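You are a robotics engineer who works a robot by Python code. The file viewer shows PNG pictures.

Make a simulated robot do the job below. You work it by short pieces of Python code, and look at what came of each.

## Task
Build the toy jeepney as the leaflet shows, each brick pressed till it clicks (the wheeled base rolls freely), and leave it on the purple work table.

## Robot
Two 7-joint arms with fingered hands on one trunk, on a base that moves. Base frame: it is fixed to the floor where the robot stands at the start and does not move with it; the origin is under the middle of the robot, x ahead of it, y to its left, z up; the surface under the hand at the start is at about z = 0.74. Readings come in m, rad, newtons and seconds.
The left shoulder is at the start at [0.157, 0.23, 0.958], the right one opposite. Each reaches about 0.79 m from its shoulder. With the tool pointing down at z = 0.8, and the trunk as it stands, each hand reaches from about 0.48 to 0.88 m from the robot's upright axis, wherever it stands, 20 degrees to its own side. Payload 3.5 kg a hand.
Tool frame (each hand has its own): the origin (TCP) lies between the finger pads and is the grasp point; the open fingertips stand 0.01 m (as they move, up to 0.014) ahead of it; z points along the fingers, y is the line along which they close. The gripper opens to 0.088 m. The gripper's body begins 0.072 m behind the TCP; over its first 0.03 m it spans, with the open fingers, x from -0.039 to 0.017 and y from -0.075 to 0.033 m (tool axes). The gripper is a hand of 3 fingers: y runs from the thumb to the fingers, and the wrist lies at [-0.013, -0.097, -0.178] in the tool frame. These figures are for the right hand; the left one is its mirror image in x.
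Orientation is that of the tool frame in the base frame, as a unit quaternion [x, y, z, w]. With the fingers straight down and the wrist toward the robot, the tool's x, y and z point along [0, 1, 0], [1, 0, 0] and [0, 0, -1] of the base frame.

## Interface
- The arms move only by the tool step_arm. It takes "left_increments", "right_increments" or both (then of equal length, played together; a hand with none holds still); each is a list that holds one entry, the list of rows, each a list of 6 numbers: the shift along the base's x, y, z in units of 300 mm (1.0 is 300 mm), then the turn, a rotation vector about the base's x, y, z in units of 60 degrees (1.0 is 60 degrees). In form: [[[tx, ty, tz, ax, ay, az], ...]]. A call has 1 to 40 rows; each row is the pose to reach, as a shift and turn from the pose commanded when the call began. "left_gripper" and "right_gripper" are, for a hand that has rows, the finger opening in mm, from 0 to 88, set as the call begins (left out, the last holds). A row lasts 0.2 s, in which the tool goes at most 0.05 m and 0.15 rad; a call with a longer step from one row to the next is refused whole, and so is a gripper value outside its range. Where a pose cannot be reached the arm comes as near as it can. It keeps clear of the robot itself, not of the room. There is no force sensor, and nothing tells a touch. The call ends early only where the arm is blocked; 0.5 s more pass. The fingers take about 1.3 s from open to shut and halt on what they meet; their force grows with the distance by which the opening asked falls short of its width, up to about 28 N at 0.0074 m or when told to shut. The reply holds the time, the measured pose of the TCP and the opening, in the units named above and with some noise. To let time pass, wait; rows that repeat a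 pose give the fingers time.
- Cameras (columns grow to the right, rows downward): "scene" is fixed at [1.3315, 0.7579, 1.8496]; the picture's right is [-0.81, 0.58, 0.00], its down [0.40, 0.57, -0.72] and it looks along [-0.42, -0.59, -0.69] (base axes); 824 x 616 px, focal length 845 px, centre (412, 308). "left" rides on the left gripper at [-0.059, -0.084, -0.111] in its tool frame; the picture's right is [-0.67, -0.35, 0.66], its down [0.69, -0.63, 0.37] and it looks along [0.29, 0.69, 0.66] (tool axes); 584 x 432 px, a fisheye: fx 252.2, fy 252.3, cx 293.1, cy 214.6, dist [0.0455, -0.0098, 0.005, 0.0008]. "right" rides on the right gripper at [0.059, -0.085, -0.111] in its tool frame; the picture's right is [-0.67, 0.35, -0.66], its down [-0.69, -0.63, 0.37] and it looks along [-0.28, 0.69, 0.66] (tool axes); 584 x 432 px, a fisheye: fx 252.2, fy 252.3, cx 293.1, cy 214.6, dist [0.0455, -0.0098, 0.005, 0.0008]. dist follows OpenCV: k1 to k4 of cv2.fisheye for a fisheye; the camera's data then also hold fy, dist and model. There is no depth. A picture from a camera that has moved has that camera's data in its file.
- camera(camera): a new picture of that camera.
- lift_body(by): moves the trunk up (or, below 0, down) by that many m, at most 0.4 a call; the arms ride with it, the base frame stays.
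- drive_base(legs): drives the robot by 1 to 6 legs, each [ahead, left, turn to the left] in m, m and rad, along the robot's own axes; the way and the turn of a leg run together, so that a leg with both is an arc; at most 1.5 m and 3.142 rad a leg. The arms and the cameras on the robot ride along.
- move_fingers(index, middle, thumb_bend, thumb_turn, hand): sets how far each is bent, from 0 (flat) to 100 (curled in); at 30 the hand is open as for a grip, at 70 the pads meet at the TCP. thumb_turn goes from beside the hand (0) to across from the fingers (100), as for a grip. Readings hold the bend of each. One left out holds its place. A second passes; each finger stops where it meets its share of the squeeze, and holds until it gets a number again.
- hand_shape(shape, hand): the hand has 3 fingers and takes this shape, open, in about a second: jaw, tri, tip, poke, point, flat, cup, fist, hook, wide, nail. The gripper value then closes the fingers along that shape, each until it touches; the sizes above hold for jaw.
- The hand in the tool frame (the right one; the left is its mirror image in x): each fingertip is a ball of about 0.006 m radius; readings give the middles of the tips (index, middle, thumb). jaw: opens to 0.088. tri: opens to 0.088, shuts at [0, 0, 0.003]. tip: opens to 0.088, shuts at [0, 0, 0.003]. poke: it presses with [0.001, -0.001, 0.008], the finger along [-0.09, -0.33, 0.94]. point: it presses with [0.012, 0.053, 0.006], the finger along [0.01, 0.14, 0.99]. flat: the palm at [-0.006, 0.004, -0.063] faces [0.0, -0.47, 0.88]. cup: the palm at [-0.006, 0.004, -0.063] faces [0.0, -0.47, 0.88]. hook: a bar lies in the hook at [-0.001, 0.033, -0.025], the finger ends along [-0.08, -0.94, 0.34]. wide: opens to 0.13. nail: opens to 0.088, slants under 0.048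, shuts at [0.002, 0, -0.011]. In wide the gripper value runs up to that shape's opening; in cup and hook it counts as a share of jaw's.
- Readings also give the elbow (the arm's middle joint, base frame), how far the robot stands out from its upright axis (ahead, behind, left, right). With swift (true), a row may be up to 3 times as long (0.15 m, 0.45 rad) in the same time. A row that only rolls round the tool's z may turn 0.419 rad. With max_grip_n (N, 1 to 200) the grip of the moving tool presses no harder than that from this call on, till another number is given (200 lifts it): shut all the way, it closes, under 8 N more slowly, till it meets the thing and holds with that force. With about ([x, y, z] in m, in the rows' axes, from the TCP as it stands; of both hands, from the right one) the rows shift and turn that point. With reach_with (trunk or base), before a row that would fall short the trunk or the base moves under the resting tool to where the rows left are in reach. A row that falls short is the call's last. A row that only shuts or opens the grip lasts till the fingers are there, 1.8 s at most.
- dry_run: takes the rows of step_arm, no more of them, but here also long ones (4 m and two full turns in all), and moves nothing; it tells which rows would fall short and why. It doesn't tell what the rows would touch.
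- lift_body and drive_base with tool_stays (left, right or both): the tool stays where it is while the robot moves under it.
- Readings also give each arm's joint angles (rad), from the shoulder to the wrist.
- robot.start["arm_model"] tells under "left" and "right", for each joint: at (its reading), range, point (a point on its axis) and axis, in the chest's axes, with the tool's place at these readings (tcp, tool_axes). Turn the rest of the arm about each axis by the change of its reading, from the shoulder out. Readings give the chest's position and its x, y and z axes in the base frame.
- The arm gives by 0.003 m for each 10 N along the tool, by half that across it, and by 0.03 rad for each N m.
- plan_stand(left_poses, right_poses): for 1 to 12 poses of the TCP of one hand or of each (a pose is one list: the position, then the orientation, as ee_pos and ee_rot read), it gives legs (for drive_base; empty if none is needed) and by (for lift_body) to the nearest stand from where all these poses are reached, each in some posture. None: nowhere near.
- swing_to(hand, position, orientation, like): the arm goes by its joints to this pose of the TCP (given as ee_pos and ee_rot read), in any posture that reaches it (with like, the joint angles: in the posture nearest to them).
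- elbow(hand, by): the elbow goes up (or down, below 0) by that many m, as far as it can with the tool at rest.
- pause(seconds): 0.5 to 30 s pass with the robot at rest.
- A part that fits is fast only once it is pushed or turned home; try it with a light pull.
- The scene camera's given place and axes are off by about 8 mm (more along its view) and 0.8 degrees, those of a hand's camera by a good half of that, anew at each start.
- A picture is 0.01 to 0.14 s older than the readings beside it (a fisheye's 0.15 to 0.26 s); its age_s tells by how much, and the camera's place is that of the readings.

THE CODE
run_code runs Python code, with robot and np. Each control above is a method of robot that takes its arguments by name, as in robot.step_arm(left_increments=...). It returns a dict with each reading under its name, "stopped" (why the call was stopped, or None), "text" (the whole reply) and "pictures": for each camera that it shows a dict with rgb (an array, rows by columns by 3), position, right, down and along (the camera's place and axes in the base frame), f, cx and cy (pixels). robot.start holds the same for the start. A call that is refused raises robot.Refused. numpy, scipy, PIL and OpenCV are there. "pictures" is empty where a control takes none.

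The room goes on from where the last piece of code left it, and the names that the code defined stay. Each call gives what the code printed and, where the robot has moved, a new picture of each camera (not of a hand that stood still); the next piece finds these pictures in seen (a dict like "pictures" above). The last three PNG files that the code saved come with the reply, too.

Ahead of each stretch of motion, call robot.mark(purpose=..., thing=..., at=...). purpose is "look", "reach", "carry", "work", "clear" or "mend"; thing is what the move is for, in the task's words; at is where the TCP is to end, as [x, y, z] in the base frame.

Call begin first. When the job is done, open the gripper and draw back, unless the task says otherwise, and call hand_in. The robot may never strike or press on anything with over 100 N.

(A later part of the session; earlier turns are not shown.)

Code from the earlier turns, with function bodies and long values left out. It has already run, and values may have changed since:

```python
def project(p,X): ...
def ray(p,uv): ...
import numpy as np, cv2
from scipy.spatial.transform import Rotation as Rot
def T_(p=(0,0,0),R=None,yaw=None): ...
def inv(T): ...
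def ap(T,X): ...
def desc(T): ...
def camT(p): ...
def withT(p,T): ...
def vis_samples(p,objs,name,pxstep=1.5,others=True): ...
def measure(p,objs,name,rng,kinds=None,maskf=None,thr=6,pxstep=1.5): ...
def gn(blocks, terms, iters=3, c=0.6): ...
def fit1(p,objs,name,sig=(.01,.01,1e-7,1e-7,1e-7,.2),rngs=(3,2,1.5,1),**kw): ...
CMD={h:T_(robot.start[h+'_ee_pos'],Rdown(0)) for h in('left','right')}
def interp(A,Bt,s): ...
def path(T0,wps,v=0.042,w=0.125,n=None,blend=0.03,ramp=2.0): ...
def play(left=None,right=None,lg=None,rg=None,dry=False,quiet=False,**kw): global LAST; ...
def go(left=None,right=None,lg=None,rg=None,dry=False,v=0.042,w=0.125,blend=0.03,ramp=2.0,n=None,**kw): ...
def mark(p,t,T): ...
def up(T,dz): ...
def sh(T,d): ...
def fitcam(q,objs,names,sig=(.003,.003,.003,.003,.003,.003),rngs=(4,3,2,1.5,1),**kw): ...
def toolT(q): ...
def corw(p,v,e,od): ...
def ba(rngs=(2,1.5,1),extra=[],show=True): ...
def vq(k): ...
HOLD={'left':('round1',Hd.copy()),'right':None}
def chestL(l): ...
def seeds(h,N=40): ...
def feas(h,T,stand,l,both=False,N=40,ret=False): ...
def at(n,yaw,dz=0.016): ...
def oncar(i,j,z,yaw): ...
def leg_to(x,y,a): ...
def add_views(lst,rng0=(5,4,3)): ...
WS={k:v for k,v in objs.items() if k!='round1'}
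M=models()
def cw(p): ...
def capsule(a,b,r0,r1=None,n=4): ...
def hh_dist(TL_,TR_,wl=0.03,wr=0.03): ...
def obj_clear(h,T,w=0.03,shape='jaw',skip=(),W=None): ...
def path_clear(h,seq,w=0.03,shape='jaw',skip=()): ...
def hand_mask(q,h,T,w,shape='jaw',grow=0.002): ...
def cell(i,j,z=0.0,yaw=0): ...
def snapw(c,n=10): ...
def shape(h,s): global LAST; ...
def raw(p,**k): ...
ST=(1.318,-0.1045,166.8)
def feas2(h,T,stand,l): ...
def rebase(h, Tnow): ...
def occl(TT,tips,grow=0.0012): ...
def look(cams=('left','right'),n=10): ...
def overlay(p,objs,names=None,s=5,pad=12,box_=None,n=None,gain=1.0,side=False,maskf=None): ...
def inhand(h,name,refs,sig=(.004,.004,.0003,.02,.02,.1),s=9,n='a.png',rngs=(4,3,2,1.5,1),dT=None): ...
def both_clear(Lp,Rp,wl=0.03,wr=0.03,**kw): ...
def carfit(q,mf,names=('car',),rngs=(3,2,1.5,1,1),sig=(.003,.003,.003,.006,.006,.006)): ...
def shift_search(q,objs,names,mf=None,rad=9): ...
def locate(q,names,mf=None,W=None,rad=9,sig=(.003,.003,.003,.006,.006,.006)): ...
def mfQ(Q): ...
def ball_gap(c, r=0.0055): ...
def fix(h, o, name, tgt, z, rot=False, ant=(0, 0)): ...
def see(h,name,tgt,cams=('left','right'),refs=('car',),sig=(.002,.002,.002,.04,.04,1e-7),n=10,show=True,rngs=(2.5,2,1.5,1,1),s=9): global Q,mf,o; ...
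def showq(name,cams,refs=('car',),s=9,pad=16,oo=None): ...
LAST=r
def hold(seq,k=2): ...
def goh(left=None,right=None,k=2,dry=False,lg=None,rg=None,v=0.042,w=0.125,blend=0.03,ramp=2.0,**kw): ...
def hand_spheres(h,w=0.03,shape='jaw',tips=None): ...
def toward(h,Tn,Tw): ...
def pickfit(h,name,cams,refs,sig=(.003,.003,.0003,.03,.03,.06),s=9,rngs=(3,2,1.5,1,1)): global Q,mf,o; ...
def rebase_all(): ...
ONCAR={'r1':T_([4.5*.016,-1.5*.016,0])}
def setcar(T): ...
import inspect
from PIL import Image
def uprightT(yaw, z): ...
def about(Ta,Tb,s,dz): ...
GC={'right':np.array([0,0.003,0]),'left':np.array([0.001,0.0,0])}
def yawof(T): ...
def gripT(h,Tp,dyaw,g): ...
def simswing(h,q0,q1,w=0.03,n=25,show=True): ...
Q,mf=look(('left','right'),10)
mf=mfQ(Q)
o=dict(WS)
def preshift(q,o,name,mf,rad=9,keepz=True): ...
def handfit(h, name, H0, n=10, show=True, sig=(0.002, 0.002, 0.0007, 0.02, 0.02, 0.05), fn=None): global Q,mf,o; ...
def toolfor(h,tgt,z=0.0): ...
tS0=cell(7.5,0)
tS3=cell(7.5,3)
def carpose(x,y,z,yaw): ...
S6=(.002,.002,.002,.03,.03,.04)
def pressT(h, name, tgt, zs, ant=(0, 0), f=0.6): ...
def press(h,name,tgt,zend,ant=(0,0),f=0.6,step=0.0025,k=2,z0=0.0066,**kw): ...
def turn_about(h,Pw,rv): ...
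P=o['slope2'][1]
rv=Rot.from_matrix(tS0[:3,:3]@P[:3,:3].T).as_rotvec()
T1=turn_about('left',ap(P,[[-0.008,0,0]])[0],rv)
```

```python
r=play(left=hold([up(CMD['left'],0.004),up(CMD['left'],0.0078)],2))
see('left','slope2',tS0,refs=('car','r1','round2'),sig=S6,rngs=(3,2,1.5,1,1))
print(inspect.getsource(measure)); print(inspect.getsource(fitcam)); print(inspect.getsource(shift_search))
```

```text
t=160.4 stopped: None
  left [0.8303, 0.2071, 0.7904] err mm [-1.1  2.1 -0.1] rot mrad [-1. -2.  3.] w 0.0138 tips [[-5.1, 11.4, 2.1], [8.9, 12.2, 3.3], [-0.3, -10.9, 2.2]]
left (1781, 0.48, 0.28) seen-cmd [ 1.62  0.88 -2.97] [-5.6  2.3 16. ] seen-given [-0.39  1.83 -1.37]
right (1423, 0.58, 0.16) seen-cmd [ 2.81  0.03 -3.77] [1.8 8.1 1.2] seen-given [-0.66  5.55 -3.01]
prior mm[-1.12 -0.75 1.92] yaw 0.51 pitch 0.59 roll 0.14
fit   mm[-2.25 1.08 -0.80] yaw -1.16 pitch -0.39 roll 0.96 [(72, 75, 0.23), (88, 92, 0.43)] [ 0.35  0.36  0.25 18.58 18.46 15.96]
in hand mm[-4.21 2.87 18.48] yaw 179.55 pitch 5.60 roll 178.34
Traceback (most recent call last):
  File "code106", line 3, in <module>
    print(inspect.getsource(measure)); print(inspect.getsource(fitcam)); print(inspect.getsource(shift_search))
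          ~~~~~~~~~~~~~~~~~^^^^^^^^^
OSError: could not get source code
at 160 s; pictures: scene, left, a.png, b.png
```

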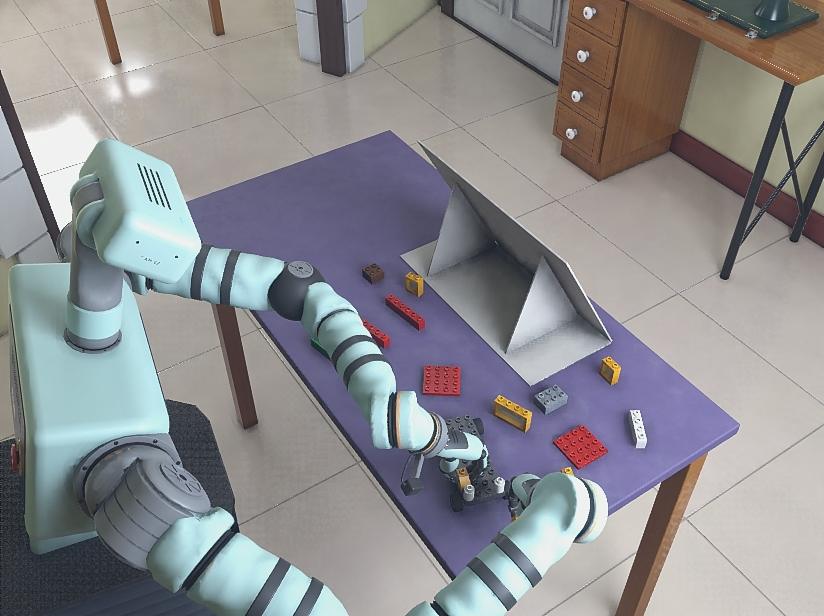

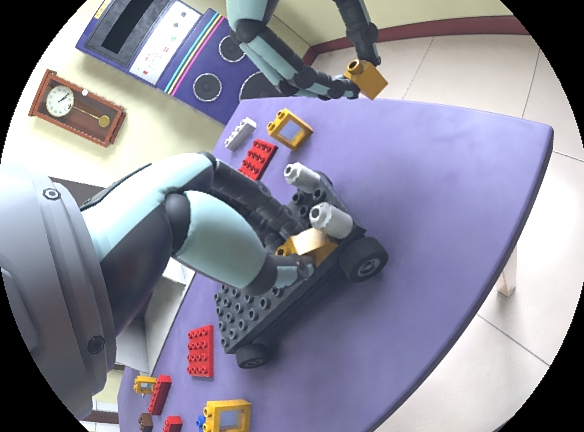

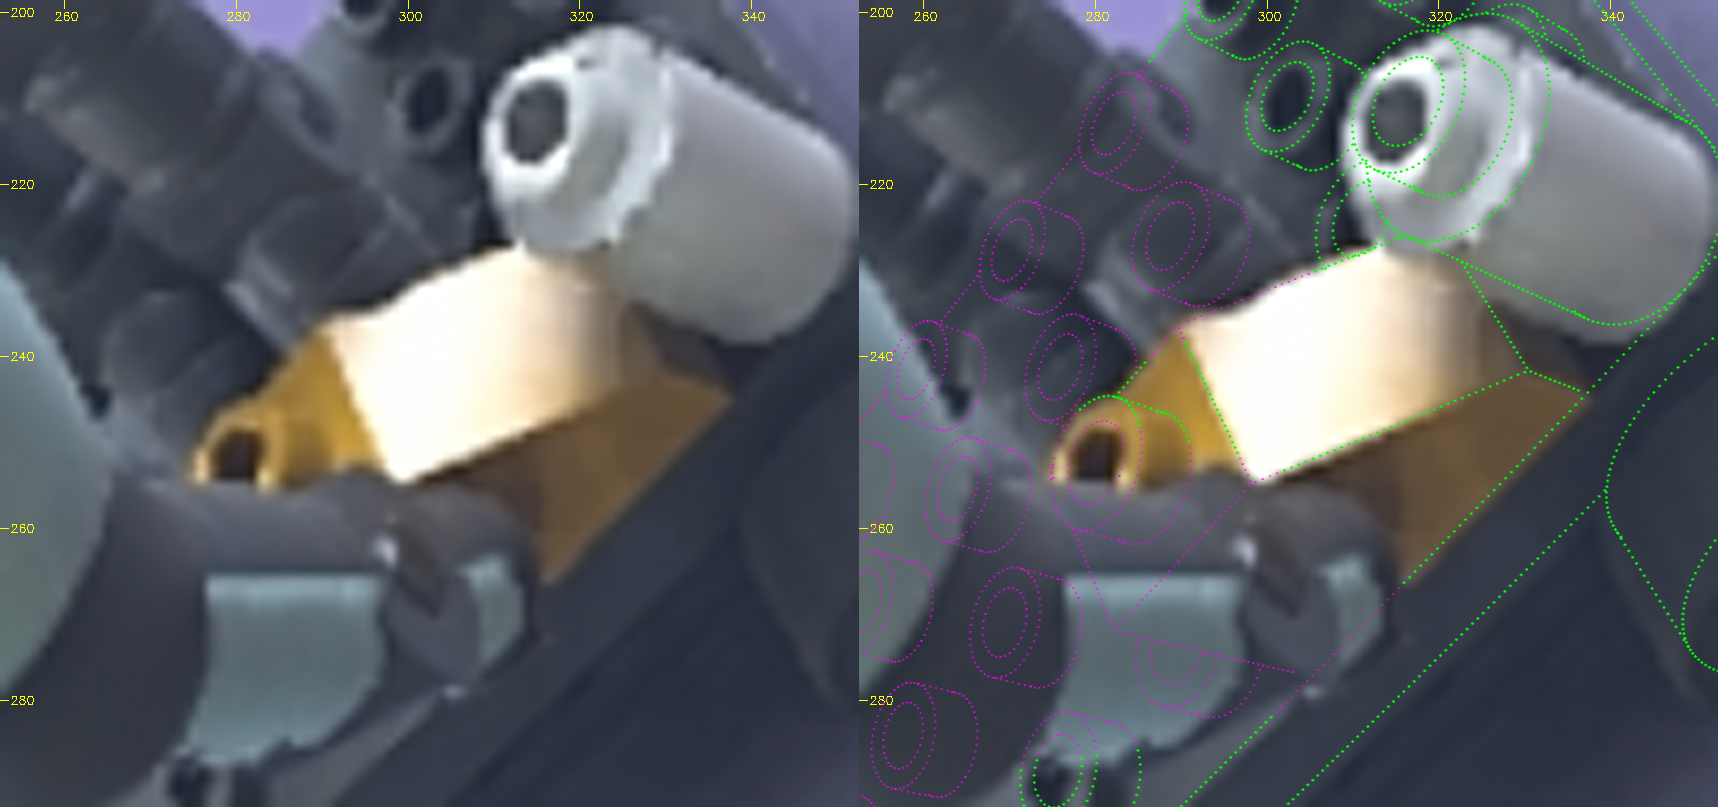

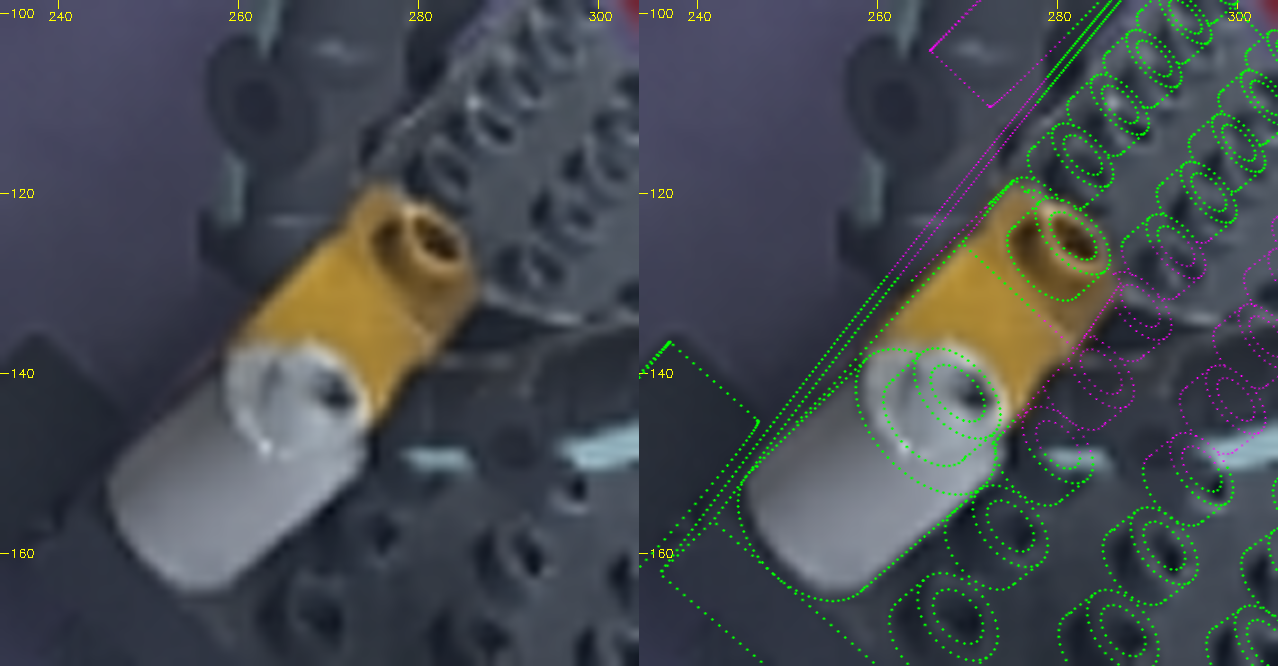

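```python
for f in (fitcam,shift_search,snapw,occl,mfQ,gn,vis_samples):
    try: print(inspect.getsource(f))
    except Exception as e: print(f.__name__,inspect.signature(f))
m=measure(Q['left'],WS,'car',1.5,maskf=mf); print({k:(v.shape if hasattr(v,'shape') else v) for k,v in m.items()}); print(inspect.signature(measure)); print(Q['left'].keys())
import dis
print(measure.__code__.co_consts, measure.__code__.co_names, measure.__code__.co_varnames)
```

```text
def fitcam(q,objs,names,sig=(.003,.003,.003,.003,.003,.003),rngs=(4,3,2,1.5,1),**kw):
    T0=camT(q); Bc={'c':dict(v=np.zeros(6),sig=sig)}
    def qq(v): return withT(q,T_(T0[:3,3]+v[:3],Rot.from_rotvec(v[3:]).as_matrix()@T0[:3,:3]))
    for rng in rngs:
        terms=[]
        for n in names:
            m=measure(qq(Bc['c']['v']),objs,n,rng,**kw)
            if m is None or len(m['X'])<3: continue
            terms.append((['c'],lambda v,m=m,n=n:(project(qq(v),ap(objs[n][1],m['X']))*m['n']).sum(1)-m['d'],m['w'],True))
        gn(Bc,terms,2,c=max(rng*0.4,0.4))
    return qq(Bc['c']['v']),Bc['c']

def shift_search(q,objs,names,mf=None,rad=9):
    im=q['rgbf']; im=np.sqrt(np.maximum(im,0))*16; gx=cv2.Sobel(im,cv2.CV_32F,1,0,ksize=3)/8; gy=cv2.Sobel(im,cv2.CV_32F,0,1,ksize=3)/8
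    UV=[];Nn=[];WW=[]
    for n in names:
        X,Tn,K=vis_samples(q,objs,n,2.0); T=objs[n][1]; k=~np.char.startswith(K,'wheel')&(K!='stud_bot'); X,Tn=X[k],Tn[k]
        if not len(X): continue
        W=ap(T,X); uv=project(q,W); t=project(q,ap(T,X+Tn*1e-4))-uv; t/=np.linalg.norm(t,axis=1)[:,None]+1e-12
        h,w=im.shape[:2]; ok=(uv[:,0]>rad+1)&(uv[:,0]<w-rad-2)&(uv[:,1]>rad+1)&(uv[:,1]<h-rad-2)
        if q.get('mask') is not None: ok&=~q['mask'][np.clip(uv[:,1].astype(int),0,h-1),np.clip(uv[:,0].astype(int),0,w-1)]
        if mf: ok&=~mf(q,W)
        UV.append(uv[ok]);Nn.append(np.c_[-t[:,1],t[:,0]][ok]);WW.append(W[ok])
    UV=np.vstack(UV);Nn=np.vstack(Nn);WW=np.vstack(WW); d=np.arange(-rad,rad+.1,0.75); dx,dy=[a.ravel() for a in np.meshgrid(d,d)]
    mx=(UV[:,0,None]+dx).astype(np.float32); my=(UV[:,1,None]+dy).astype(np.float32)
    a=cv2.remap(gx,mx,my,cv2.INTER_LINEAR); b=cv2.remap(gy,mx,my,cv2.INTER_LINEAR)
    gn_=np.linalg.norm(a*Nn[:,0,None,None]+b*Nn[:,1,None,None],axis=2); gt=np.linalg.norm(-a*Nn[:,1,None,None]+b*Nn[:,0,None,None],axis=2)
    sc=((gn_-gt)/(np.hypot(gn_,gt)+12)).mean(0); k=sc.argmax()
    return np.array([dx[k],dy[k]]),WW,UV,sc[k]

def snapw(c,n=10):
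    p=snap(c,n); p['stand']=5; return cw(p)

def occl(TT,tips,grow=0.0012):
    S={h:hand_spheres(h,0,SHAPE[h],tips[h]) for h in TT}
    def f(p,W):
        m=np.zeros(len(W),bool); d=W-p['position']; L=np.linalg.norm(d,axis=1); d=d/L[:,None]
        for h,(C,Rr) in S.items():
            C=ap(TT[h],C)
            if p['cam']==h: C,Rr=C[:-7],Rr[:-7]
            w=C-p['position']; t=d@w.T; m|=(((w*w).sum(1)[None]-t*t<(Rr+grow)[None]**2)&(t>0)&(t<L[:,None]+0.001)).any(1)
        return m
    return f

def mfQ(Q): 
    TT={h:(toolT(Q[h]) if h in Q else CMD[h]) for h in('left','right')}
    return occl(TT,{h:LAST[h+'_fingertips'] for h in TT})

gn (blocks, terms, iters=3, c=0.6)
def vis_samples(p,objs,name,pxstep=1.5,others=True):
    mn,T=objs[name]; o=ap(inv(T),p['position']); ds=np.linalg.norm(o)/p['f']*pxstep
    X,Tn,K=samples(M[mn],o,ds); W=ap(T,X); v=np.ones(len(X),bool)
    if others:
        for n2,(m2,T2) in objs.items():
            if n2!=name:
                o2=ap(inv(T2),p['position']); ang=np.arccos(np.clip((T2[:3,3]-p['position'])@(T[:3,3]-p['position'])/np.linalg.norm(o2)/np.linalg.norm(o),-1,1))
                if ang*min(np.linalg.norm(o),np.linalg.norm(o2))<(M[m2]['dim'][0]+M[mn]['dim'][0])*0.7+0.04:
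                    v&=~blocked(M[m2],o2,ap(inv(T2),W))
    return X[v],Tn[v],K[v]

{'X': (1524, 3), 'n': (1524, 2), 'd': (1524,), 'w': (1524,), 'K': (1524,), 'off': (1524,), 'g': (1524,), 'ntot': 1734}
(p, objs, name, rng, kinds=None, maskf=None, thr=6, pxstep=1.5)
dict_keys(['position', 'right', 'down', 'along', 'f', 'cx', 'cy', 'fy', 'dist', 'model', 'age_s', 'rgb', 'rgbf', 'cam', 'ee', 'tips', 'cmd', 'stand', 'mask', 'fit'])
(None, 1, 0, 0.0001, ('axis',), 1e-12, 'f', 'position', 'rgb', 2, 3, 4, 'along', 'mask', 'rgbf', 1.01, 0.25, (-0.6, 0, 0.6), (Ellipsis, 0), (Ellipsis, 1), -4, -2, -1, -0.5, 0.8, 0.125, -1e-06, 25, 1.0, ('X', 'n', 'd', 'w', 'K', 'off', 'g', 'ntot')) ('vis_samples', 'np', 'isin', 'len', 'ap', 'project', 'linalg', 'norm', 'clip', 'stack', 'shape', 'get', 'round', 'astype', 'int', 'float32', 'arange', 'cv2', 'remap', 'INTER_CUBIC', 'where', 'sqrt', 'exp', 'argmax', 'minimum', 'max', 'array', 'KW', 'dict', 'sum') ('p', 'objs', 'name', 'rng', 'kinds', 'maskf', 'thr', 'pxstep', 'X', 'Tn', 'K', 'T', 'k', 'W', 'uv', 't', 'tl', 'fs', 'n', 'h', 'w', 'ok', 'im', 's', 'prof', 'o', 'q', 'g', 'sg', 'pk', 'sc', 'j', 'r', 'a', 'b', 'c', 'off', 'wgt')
at 160 s; pictures: none, as the robot has not moved
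```

```python
def fitcam2(q,objs,names,c,sig,rngs,**kw):
    T0=camT(q); Bc={'c':dict(v=np.zeros(6),sig=sig)}
    def qq(v): return withT(q,T_(c+v[:3],Rot.from_rotvec(v[3:]).as_matrix())@T_(-c)@T0)
    for rng in rngs:
        terms=[]
        for n in names:
            m=measure(qq(Bc['c']['v']),objs,n,rng,**kw)
            if m is None or len(m['X'])<3: continue
            k=~np.char.startswith(m['K'],'wheel'); w=m['w']*np.where(k,1,0.3)*(0.6 if n=='car' else 1)
            terms.append((['c'],lambda v,m=m,n=n:(project(qq(v),ap(objs[n][1],m['X']))*m['n']).sum(1)-m['d'],w,True))
        gn(Bc,terms,2,c=max(rng*0.4,0.4))
    return qq(Bc['c']['v']),Bc['c']
def gam(q):
    if 'lin' not in q: q=dict(q); q['lin']=q['rgbf']; q['rgbf']=(255*(np.maximum(q['rgbf'],0)/255)**0.7*1.25).astype(np.float32)
    return q
def locate2(q,names,mf,W,rad=9,rs=0.014):
    best=None
    s,WW,UV,sc=shift_search(q,W,names,mf,rad); c=WW.mean(0)
    d0=ray(q,project(q,c)); d1=ray(q,project(q,c)+s); q1=withT(q,sh(camT(q),-(d1-d0)*np.linalg.norm(c-q['position'])))
    for rngs in((2,1.5,1.2,1,1),(4,3,2.5,2,1.5,1.2,1,1)):
        q2,b=fitcam2(q1,W,names,c,(.003,.003,.003,rs,rs,rs),rngs,maskf=mf)
        sc=shift_search(q2,W,names,mf,0)[3]
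        if best is None or sc>best[0]: best=(sc,q2)
    sc,q=best; ms=[measure(q,W,n,1.5,maskf=mf) for n in names]; off=np.concatenate([m['off'] for m in ms if m is not None])
    q['fit']=(len(off),round(float(np.median(np.abs(off))),2),round(float(sc),2)); return q
def world(Q):
    W=dict(WS)
    for h in HOLD:
        if HOLD[h]: n,H=HOLD[h]; W[n]=(WS[n][0],(toolT(Q[h]) if h in Q else CMD[h])@H)
    return W
def see(h,name,tgt,cams=('left','right'),refs=None,sig=(.002,.002,.002,.03,.03,.04),n=10,show=True,rngs=(3,2,1.5,1,1),s=8,at=None,rs=0.014):
    global Q,mf,o
    refs=refs or ['car']+list(ONCAR); Q,mf=look(cams,n); Q={c:gam(q) for c,q in Q.items()}; W=world(Q)
    if at is not None: W[name]=(WS[name][0],at)
    for c in cams:
        q=Q[c]; Q[c]=locate2(q,refs,mf,W,rs=rs); e=(toolT(Q[c])[:3,3]-CMD[c][:3,3])*1000
        print(c,Q[c]['fit'],'seen-cmd',e.round(2),(Rot.from_matrix(toolT(Q[c])[:3,:3]@CMD[c][:3,:3].T).as_rotvec()*1000).round(1))
    mf=mfQ(Q); o=world(Q)
    if at is not None: o[name]=(WS[name][0],at)
    print('prior',desc(inv(tgt)@o[name][1]))
    b,st=fit1([Q[c] for c in cams],o,name,sig=sig,rngs=rngs,maskf=mf); print('fit  ',desc(inv(tgt)@o[name][1]),st,(b['sd']*1000).round(2))
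    if h: HOLD[h]=(name,inv(toolT(Q[h]))@o[name][1]); print('in hand',desc(HOLD[h][1]))
    if show: showq(name,cams,refs,s=s)
HOLD['left']=('slope2',T_([-0.0055,0.0005,0.016])@T_([0,0,0],HOLD['left'][1][:3,:3]))
see('left','slope2',tS0,at=tS0,rs=0.02)
```

```text
left (1725, 0.39, 0.39) seen-cmd [ 0.24  2.04 -4.55] [-19.1  13.   35.9]
right (1413, 0.48, 0.18) seen-cmd [ 2.02  0.35 -3.61] [ 8.8 16.4 15.7]
prior mm[0.00 0.00 0.00] yaw 0.00 pitch 0.00 roll 0.00
fit   mm[-0.18 0.46 -0.33] yaw -0.43 pitch -0.48 roll 0.59 [(85, 85, 0.25), (92, 93, 0.37)] [ 0.36  0.35  0.24 17.02 19.23 15.44]
in hand mm[-5.75 0.53 16.11] yaw 179.90 pitch 6.64 roll 177.67
at 160 s; pictures: a.png, b.png
```

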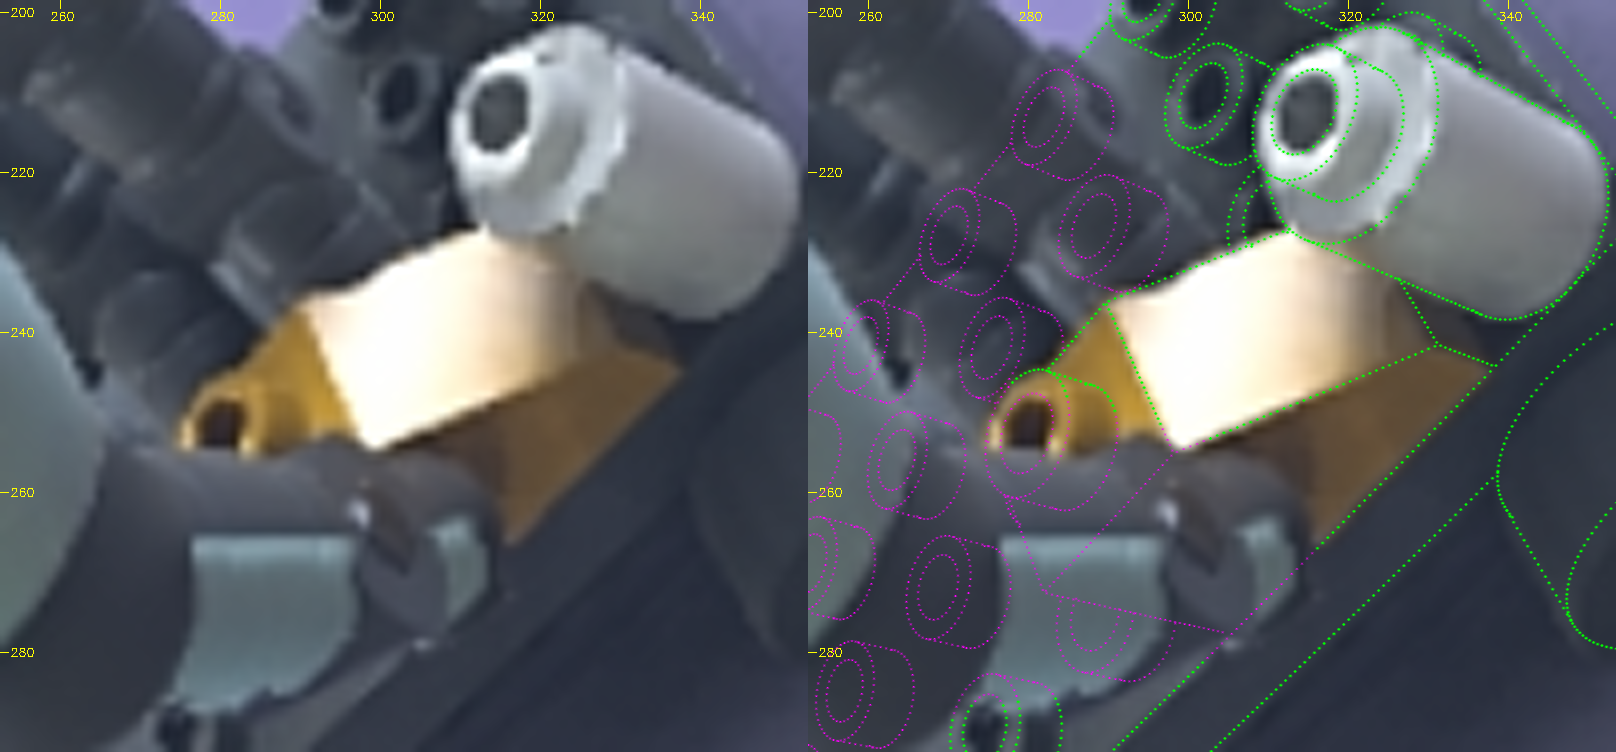

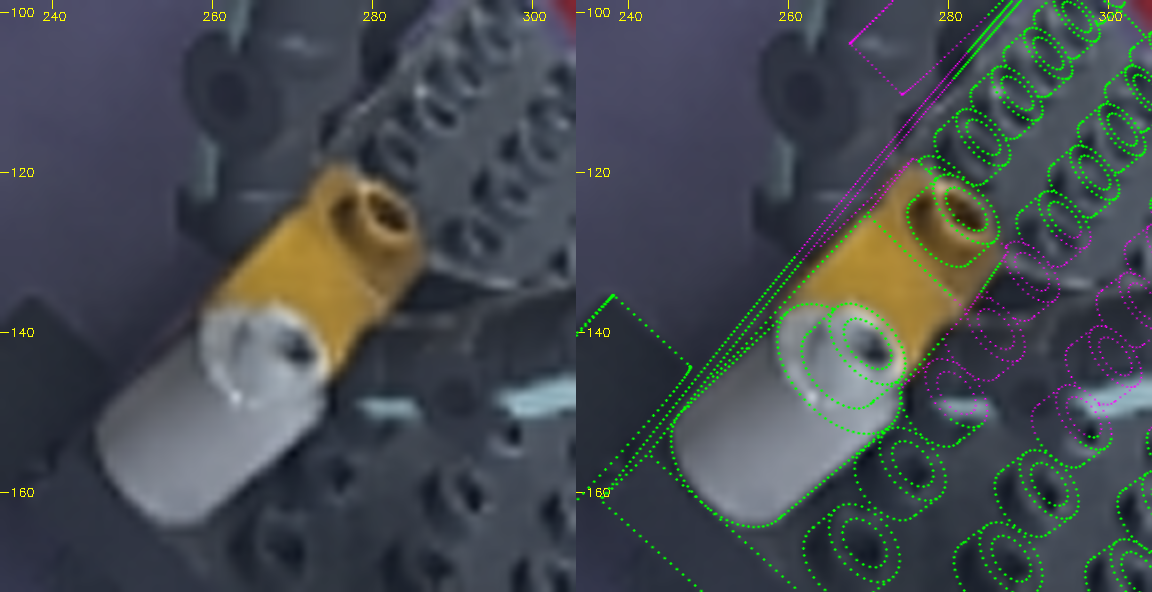

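```python
def seated(h,name,tgt):
    ONCAR[name]=inv(WS['car'][1])@tgt; WS[name]=(WS[name][0],tgt.copy()); HOLD[h]=None
seated('left','slope2',tS0)
GC['left']=np.array([0.0,0.0013,0]); GC['right']=np.array([0,0.0027,0])
print(desc(WS['blue'][1]))
def pickdy(name,want):
    y=yawof(WS[name][1]); return min([0,90,180,270],key=lambda d:abs((y+d-want+180)%360-180))
Tb=gripT('left',WS['blue'][1],pickdy('blue',143),(0,0,0.016)); print(desc(Tb),feas2('left',Tb,ST,0.07))
print([(round(d*1000),n) for d,n in obj_clear('left',Tb,0.08,'jaw',('blue',))[:3]])
A=up(CMD['left'],-0.0022)
Wl=[up(A,0.04),up(interp(A,Tb,0.5),0.065),up(Tb,0.06),up(Tb,0.035)]
print(path_clear('left',Wl,0.03,'jaw',('slope2',)))
Tr=toolfor('right',tS3@T_([-0.004,0,0]),0.0105); print(feas2('right',Tr,ST,0.07))
R0=CMD['right']; Wr=[up(interp(R0,Tr,0.25),0.025),up(Tr,0.035),up(Tr,0.025)]
pl=[A]*3+path(A,Wl,0.042,0.125,None,0.03,2.0); pr=[R0]*8+path(R0,Wr,0.042,0.125,None,0.03,2.0); n=max(len(pl),len(pr)); print(len(pl),len(pr))
print(min(hh_dist(a,b) for a,b in zip(pl+[pl[-1]]*20,pr)))
play(left=pl,right=pr,dry=True)
for x,y,z,yaw in((-0.10,0,0.035,125),(-0.10,-0.01,0.04,140),(-0.09,0.0,0.04,150),(-0.11,0.0,0.04,160)):
    To=carpose(x,y,z,yaw); print((x,y,z,yaw),round(1000*hh_dist(To,Tr,0.064,0.016)),feas2('left',To,ST,0.07)[52:])
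```

```text
mm[820.70 -38.51 738.52] yaw -36.62 pitch 0.00 roll 0.00
mm[821.75 -39.29 754.52] yaw -126.62 pitch 0.00 roll -180.00  +  0.12 [ 2.0  0.9 -1.9  2.1 -2.7  1.1 -1.7] z1.09 -  0.41 [ 1.1  0.7 -0.9  2.1  1.1 -1.8  1.5] z0.87
[(26, 'roofA'), (40, 'winA'), (72, 'green')]
[('car', 9), ('round2', 14), ('r1', 15), ('blue', 19)]
 +  0.39 [ 2.1  1.1 -2.0  1.9 -2.5  1.0 -1.7] z1.13 -  0.60 [ 1.0  0.8 -0.5  1.9  1.2 -2.0  1.5] z0.86
13 22
0.041931917688283714
every row is in reach
left fingertips at the last pose, as now bent (base frame): [[0.815, -0.027, 0.787], [0.806, -0.038, 0.787], [0.83, -0.044, 0.788]]
right fingertips at the last pose, as now bent (base frame): [[0.773, 0.214, 0.82], [0.777, 0.226, 0.82], [0.797, 0.213, 0.821]]
(-0.1, 0, 0.035, 125) 48 -  0.93 [ 1.5  0.6 -1.1  1.6  1.3 -1.4  1.0] z0.96
(-0.1, -0.01, 0.04, 140) 28 -  0.86 [ 1.4  0.5 -0.9  1.7  1.2 -1.7  1.3] z0.92
(-0.09, 0.0, 0.04, 150) -2 -  0.92 [ 1.8  0.5 -1.4  1.6  1.3 -1.4  1.7] z1.03
(-0.11, 0.0, 0.04, 160) -7 -  0.90 [ 1.6  0.5 -1.2  1.6  1.3 -1.8  1.9] z0.97
at 160 s; pictures: scene
```

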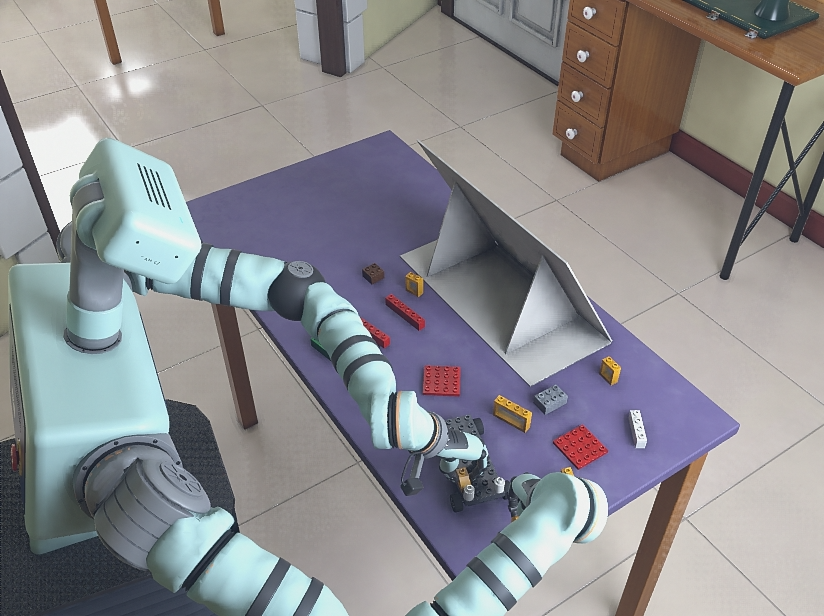

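```python
mark('clear','yellow slope brick',up(A,0.04))
play(left=[A],quiet=True)
mark('reach','blue 1x4 brick',Tb)
r=play(left=[A]*2+path(A,Wl,0.042,0.125,None,0.03,2.0),lg=32); print(r['left_joint angles'])
shape('left','tri')
def hoverfit(h,name,refs,fn='a.png'):
    global Q,mf,o
    Q,mf=look((h,),10); Q={c:gam(q) for c,q in Q.items()}; W=world(Q)
    Q[h]=locate2(Q[h],[name]+list(refs),mf,W,rs=0.006); print(h,Q[h]['fit'],'seen-cmd',((toolT(Q[h])[:3,3]-CMD[h][:3,3])*1000).round(2),(Rot.from_matrix(toolT(Q[h])[:3,:3]@CMD[h][:3,:3].T).as_rotvec()*1000).round(1))
    mf=mfQ(Q); o=world(Q); b,st=fit1([Q[h]],o,name,sig=(.003,.003,1e-7,1e-7,1e-7,.05),rngs=(3,2,1.5,1,1),maskf=mf); print(name,'moved',desc(inv(WS[name][1])@o[name][1]),st,(b['sd']*1000).round(2)); WS[name]=o[name]
    d=M[o[name][0]]['dim']; uv=project(Q[h],ap(o[name][1],[[x*d[0]/2,y*d[1]/2,z*(d[2]+.004)] for x in(-1,1) for y in(-1,1) for z in(0,1)]))
    bx=np.r_[uv.min(0)-14,uv.max(0)+14]; overlay(Q[h],o,[name],s=min(6,700/(bx[2]-bx[0]),600/(bx[3]-bx[1])),box_=bx,n=fn,maskf=mf,side=True)
hoverfit('left','blue',('winA','roofA','green','red1','slope2')[:4])
print(LAST['left_fingertips'])
```

```text
t=164.8 stopped: None
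  left [0.8211, -0.0373, 0.7898] err mm [-0.6  2.   0.3] rot mrad [ 1. -2.  2.] w 0.0322 tips [[-4.8, 20.8, 2.3], [9.0, 22.0, 2.9], [-0.3, -23.3, 2.2]]
[1.349, 0.878, -1.098, 2.168, 1.225, -1.641, 1.644]
left (1891, 0.33, 0.4) seen-cmd [-0.59  1.66 -0.88] [-0.4  0.7  3.2]
blue moved mm[0.02 0.09 0.00] yaw -0.24 pitch 0.00 roll 0.00 [(495, 503, 0.3)] [0.09 0.06 0.   0.   0.   3.24]
[[-0.0067, 0.0481, 0.003], [0.0074, 0.0491, 0.0032], [0.0002, -0.048, 0.0013]]
at 166 s; pictures: scene, left, a.png
```

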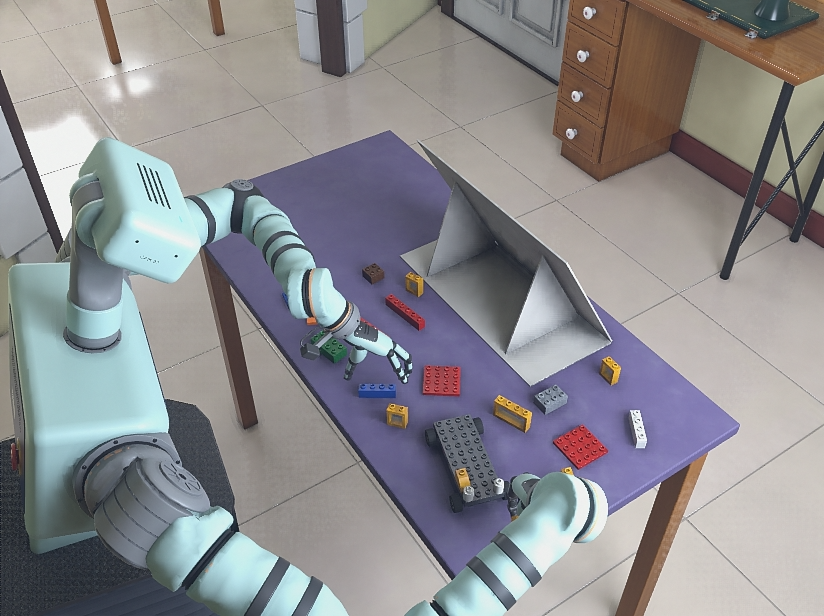

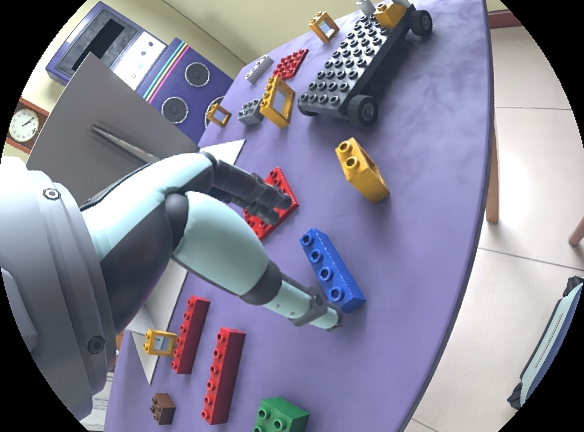

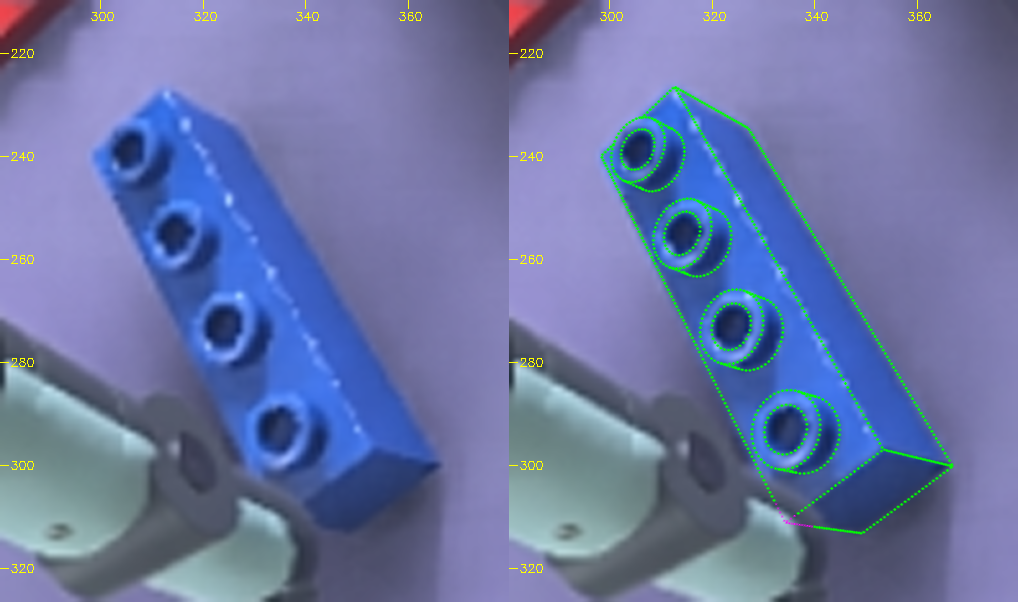

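```python
import cv2
q=Q['left']; Tt=toolT(q); tips=np.array(LAST['left_fingertips'])
def tipview(q,tips,box_,s=10,n='a.png',r=0.006):
    Tt=toolT(q); x0,y0,x1,y1=box_; im=np.clip(q['rgbf'][y0:y1,x0:x1],0,255).astype(np.uint8); im=cv2.resize(im,None,fx=s,fy=s,interpolation=cv2.INTER_CUBIC)
    for p in ap(Tt,tips):
        d=p-q['position']; d/=np.linalg.norm(d); a=np.cross(d,[0,0,1]); a/=np.linalg.norm(a); b=np.cross(d,a); t=np.linspace(0,6.283,60)
        uv=project(q,p+r*(np.cos(t)[:,None]*a+np.sin(t)[:,None]*b))
        for u,v in uv: cv2.circle(im,(int((u-x0+.5)*s),int((v-y0+.5)*s)),1,(0,255,0),-1)
    Image.fromarray(im).save(n)
tipview(q,tips,(240,170,310,240),n='a.png'); tipview(q,tips,(290,280,360,350),n='b.png')
```

```text
at 166 s; pictures: a.png, b.png
```

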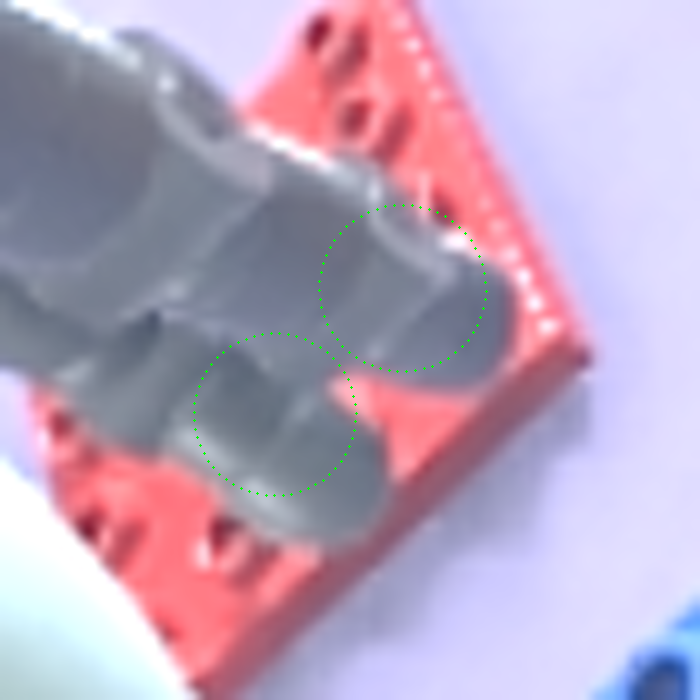

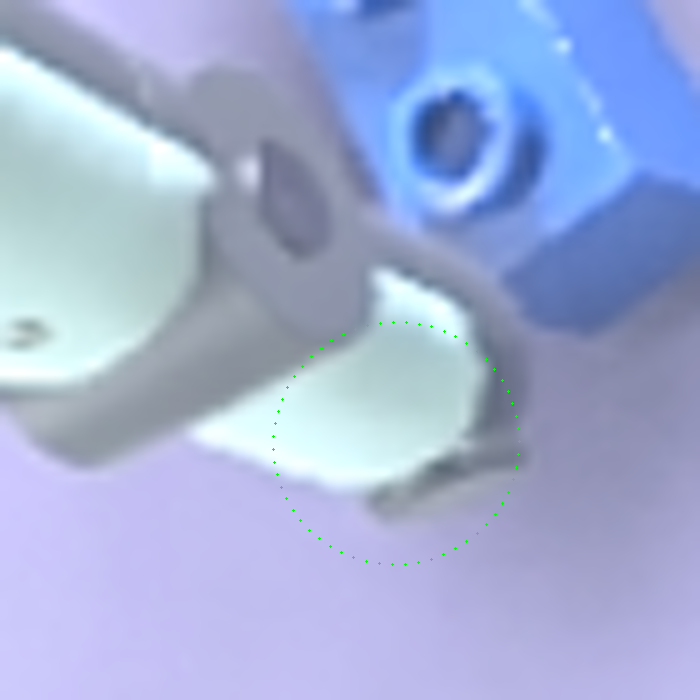

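```python
GC['left']=np.array([0.0004,0.001,0])
def grab_(h,name,dy,g,wopen,wshut,force,v=0.02,rows=4):
    global Tg_
    Tg_=gripT(h,WS[name][1],dy,g); Tc=toward(h,toolT(Q[h]),Tg_); Tc[:3,:3]=Tg_[:3,:3]
    k='lg' if h=='left' else 'rg'
    goh(**{h:[up(Tc,0.018),Tc]},v=v,k=1,blend=0.01,quiet=True,**({k:wopen} if wopen else {}))
    r=play(**{h:[Tc]*rows,k:wshut},max_grip_n=force)
    handfit(h,name,inv(Tg_)@WS[name][1]); return r
r=grab_('left','blue',pickdy('blue',143),(0,0,0.016),78,54,18)
```

```text
t=168.6 stopped: None
  left [0.8227, -0.0387, 0.7557] err mm [0.3 1.7 0.3] rot mrad [ 1. -2. -3.] w 0.0607 tips [[-7.5, 35.8, 4.1], [7.8, 36.2, 3.1], [0.5, -34.9, 3.3]]
left blue shift [0.75 0.  ] in hand mm[0.28 1.07 16.22] yaw -91.26 pitch -0.51 roll 179.62 [(454, 473, 0.24)] [0.48 0.24 0.44 6.39 7.36 4.12]
at 169 s; pictures: scene, left, a.png
```

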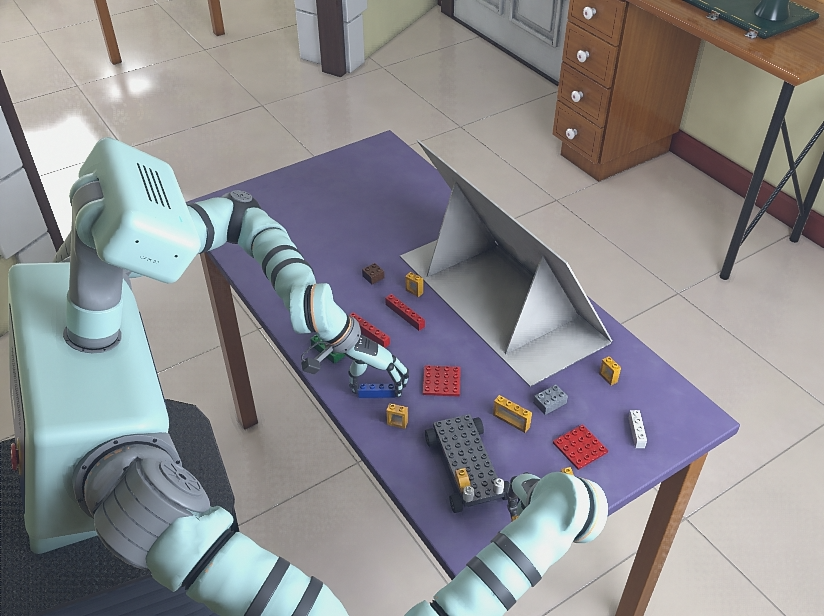

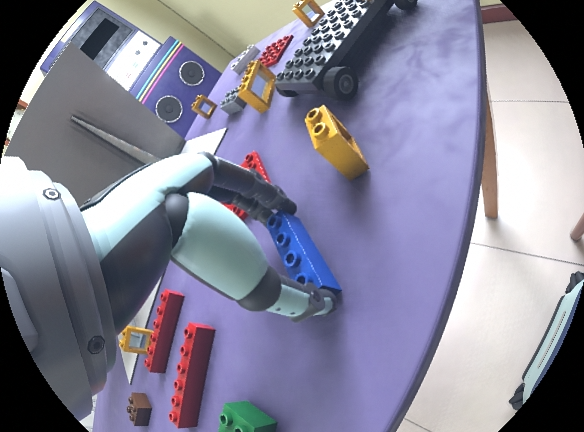

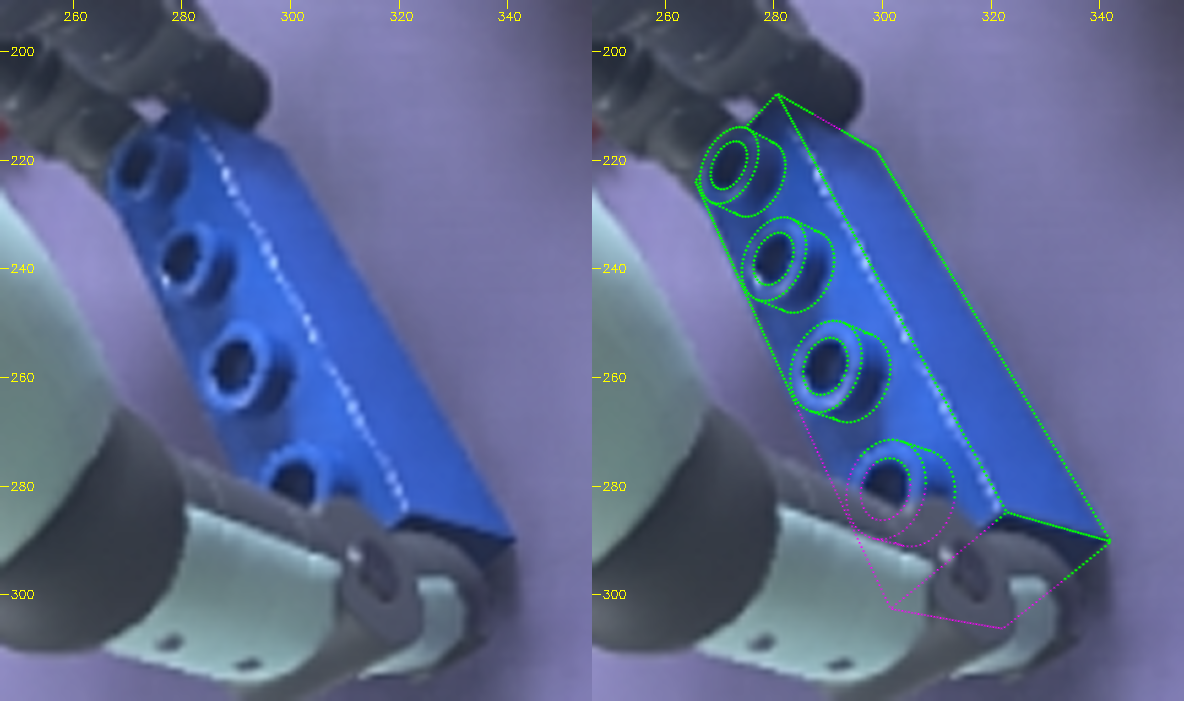

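```python
def asmfit(qs,mf,W,rngs=(4,3,2,1.5,1,1),sig=(.004,.004,.04)):
    T0=WS['car'][1]; B={'c':dict(v=np.zeros(3),sig=sig)}; names=['car']+list(ONCAR); L=dict(ONCAR,car=np.eye(4))
    def TT(v): return T0@T_([v[0],v[1],0],yaw=np.degrees(v[2]))
    for rng in rngs:
        W=dict(W); W.update({n:(WS[n][0],TT(B['c']['v'])@L[n]) for n in names}); terms=[]
        for q in qs:
            for n in names:
                m=measure(q,W,n,rng,maskf=mf)
                if m is None or len(m['X'])<3: continue
                terms.append((['c'],lambda v,m=m,n=n,q=q:(project(q,ap(TT(v)@L[n],m['X']))*m['n']).sum(1)-m['d'],m['w'],True))
        gn(B,terms,2,c=max(rng*0.4,0.4))
    return TT(B['c']['v']),B['c']
def carupd(refs,show=True):
    global Q,mf
    Q,mf=look(tuple(refs),10); Q={c:gam(q) for c,q in Q.items()}; W=world(Q)
    for c in Q: Q[c]=locate2(Q[c],refs[c],mf,W,rs=0.006); print(c,Q[c]['fit'],'seen-cmd',((toolT(Q[c])[:3,3]-CMD[c][:3,3])*1000).round(2))
    T,b=asmfit(list(Q.values()),mf,world(Q)); print('car moved',desc(inv(WS['car'][1])@T),(b['sd']*1000).round(2)); setcar(T); print(desc(T))
    if show:
        c=list(Q)[0]; uv=project(Q[c],ap(T,[[x,y,z] for x in(-.08,.08) for y in(-.04,.04) for z in(-.03,.04)])); bx=np.r_[np.maximum(uv.min(0)-5,0),np.minimum(uv.max(0)+5,[583,431])]
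        overlay(Q[c],world(Q),['car']+list(ONCAR),s=min(6,800/(bx[2]-bx[0]),700/(bx[3]-bx[1])),box_=bx,n='c.png',maskf=mf,side=True)
carupd({'left':('winA','scr','grey','roofB','red1','red2','green')})
tS3=cell(7.5,3)
Tr=toolfor('right',tS3@T_([-0.004,0,0]),0.0105); To=carpose(-0.10,0,0.035,125)
R0=CMD['right']; L0=CMD['left']; Wr=[up(interp(R0,Tr,0.25),0.025),up(Tr,0.035),Tr]; Wl=[up(L0,0.055),up(interp(L0,To,0.5),0.05),To]
print(both_clear(Wl,Wr,0.064,0.016),path_clear('left',Wl,0.064,'jaw',('blue',)),path_clear('right',Wr,0.016,'jaw',('slope1',)))
go(left=Wl,right=Wr,dry=True)
```

```text
left (2260, 0.34, 0.35) seen-cmd [-0.63  1.35 -0.55]
car moved mm[0.60 3.25 0.00] yaw -1.98 pitch 0.00 roll 0.00 [0.11 0.14 2.88]
mm[791.66 174.43 769.66] yaw 70.24 pitch 0.00 roll 0.00
44 [('winA', 32), ('car', 32), ('roofA', 33), ('scr', 58)] [('round2', 15), ('slope2', 21), ('car', 27), ('r1', 37)]
every row is in reach
left fingertips at the last pose, as now bent (base frame): [[0.742, 0.115, 0.801], [0.73, 0.107, 0.802], [0.777, 0.053, 0.802]]
right fingertips at the last pose, as now bent (base frame): [[0.771, 0.215, 0.795], [0.776, 0.23, 0.795], [0.795, 0.216, 0.796]]
at 169 s; pictures: scene, c.png
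```

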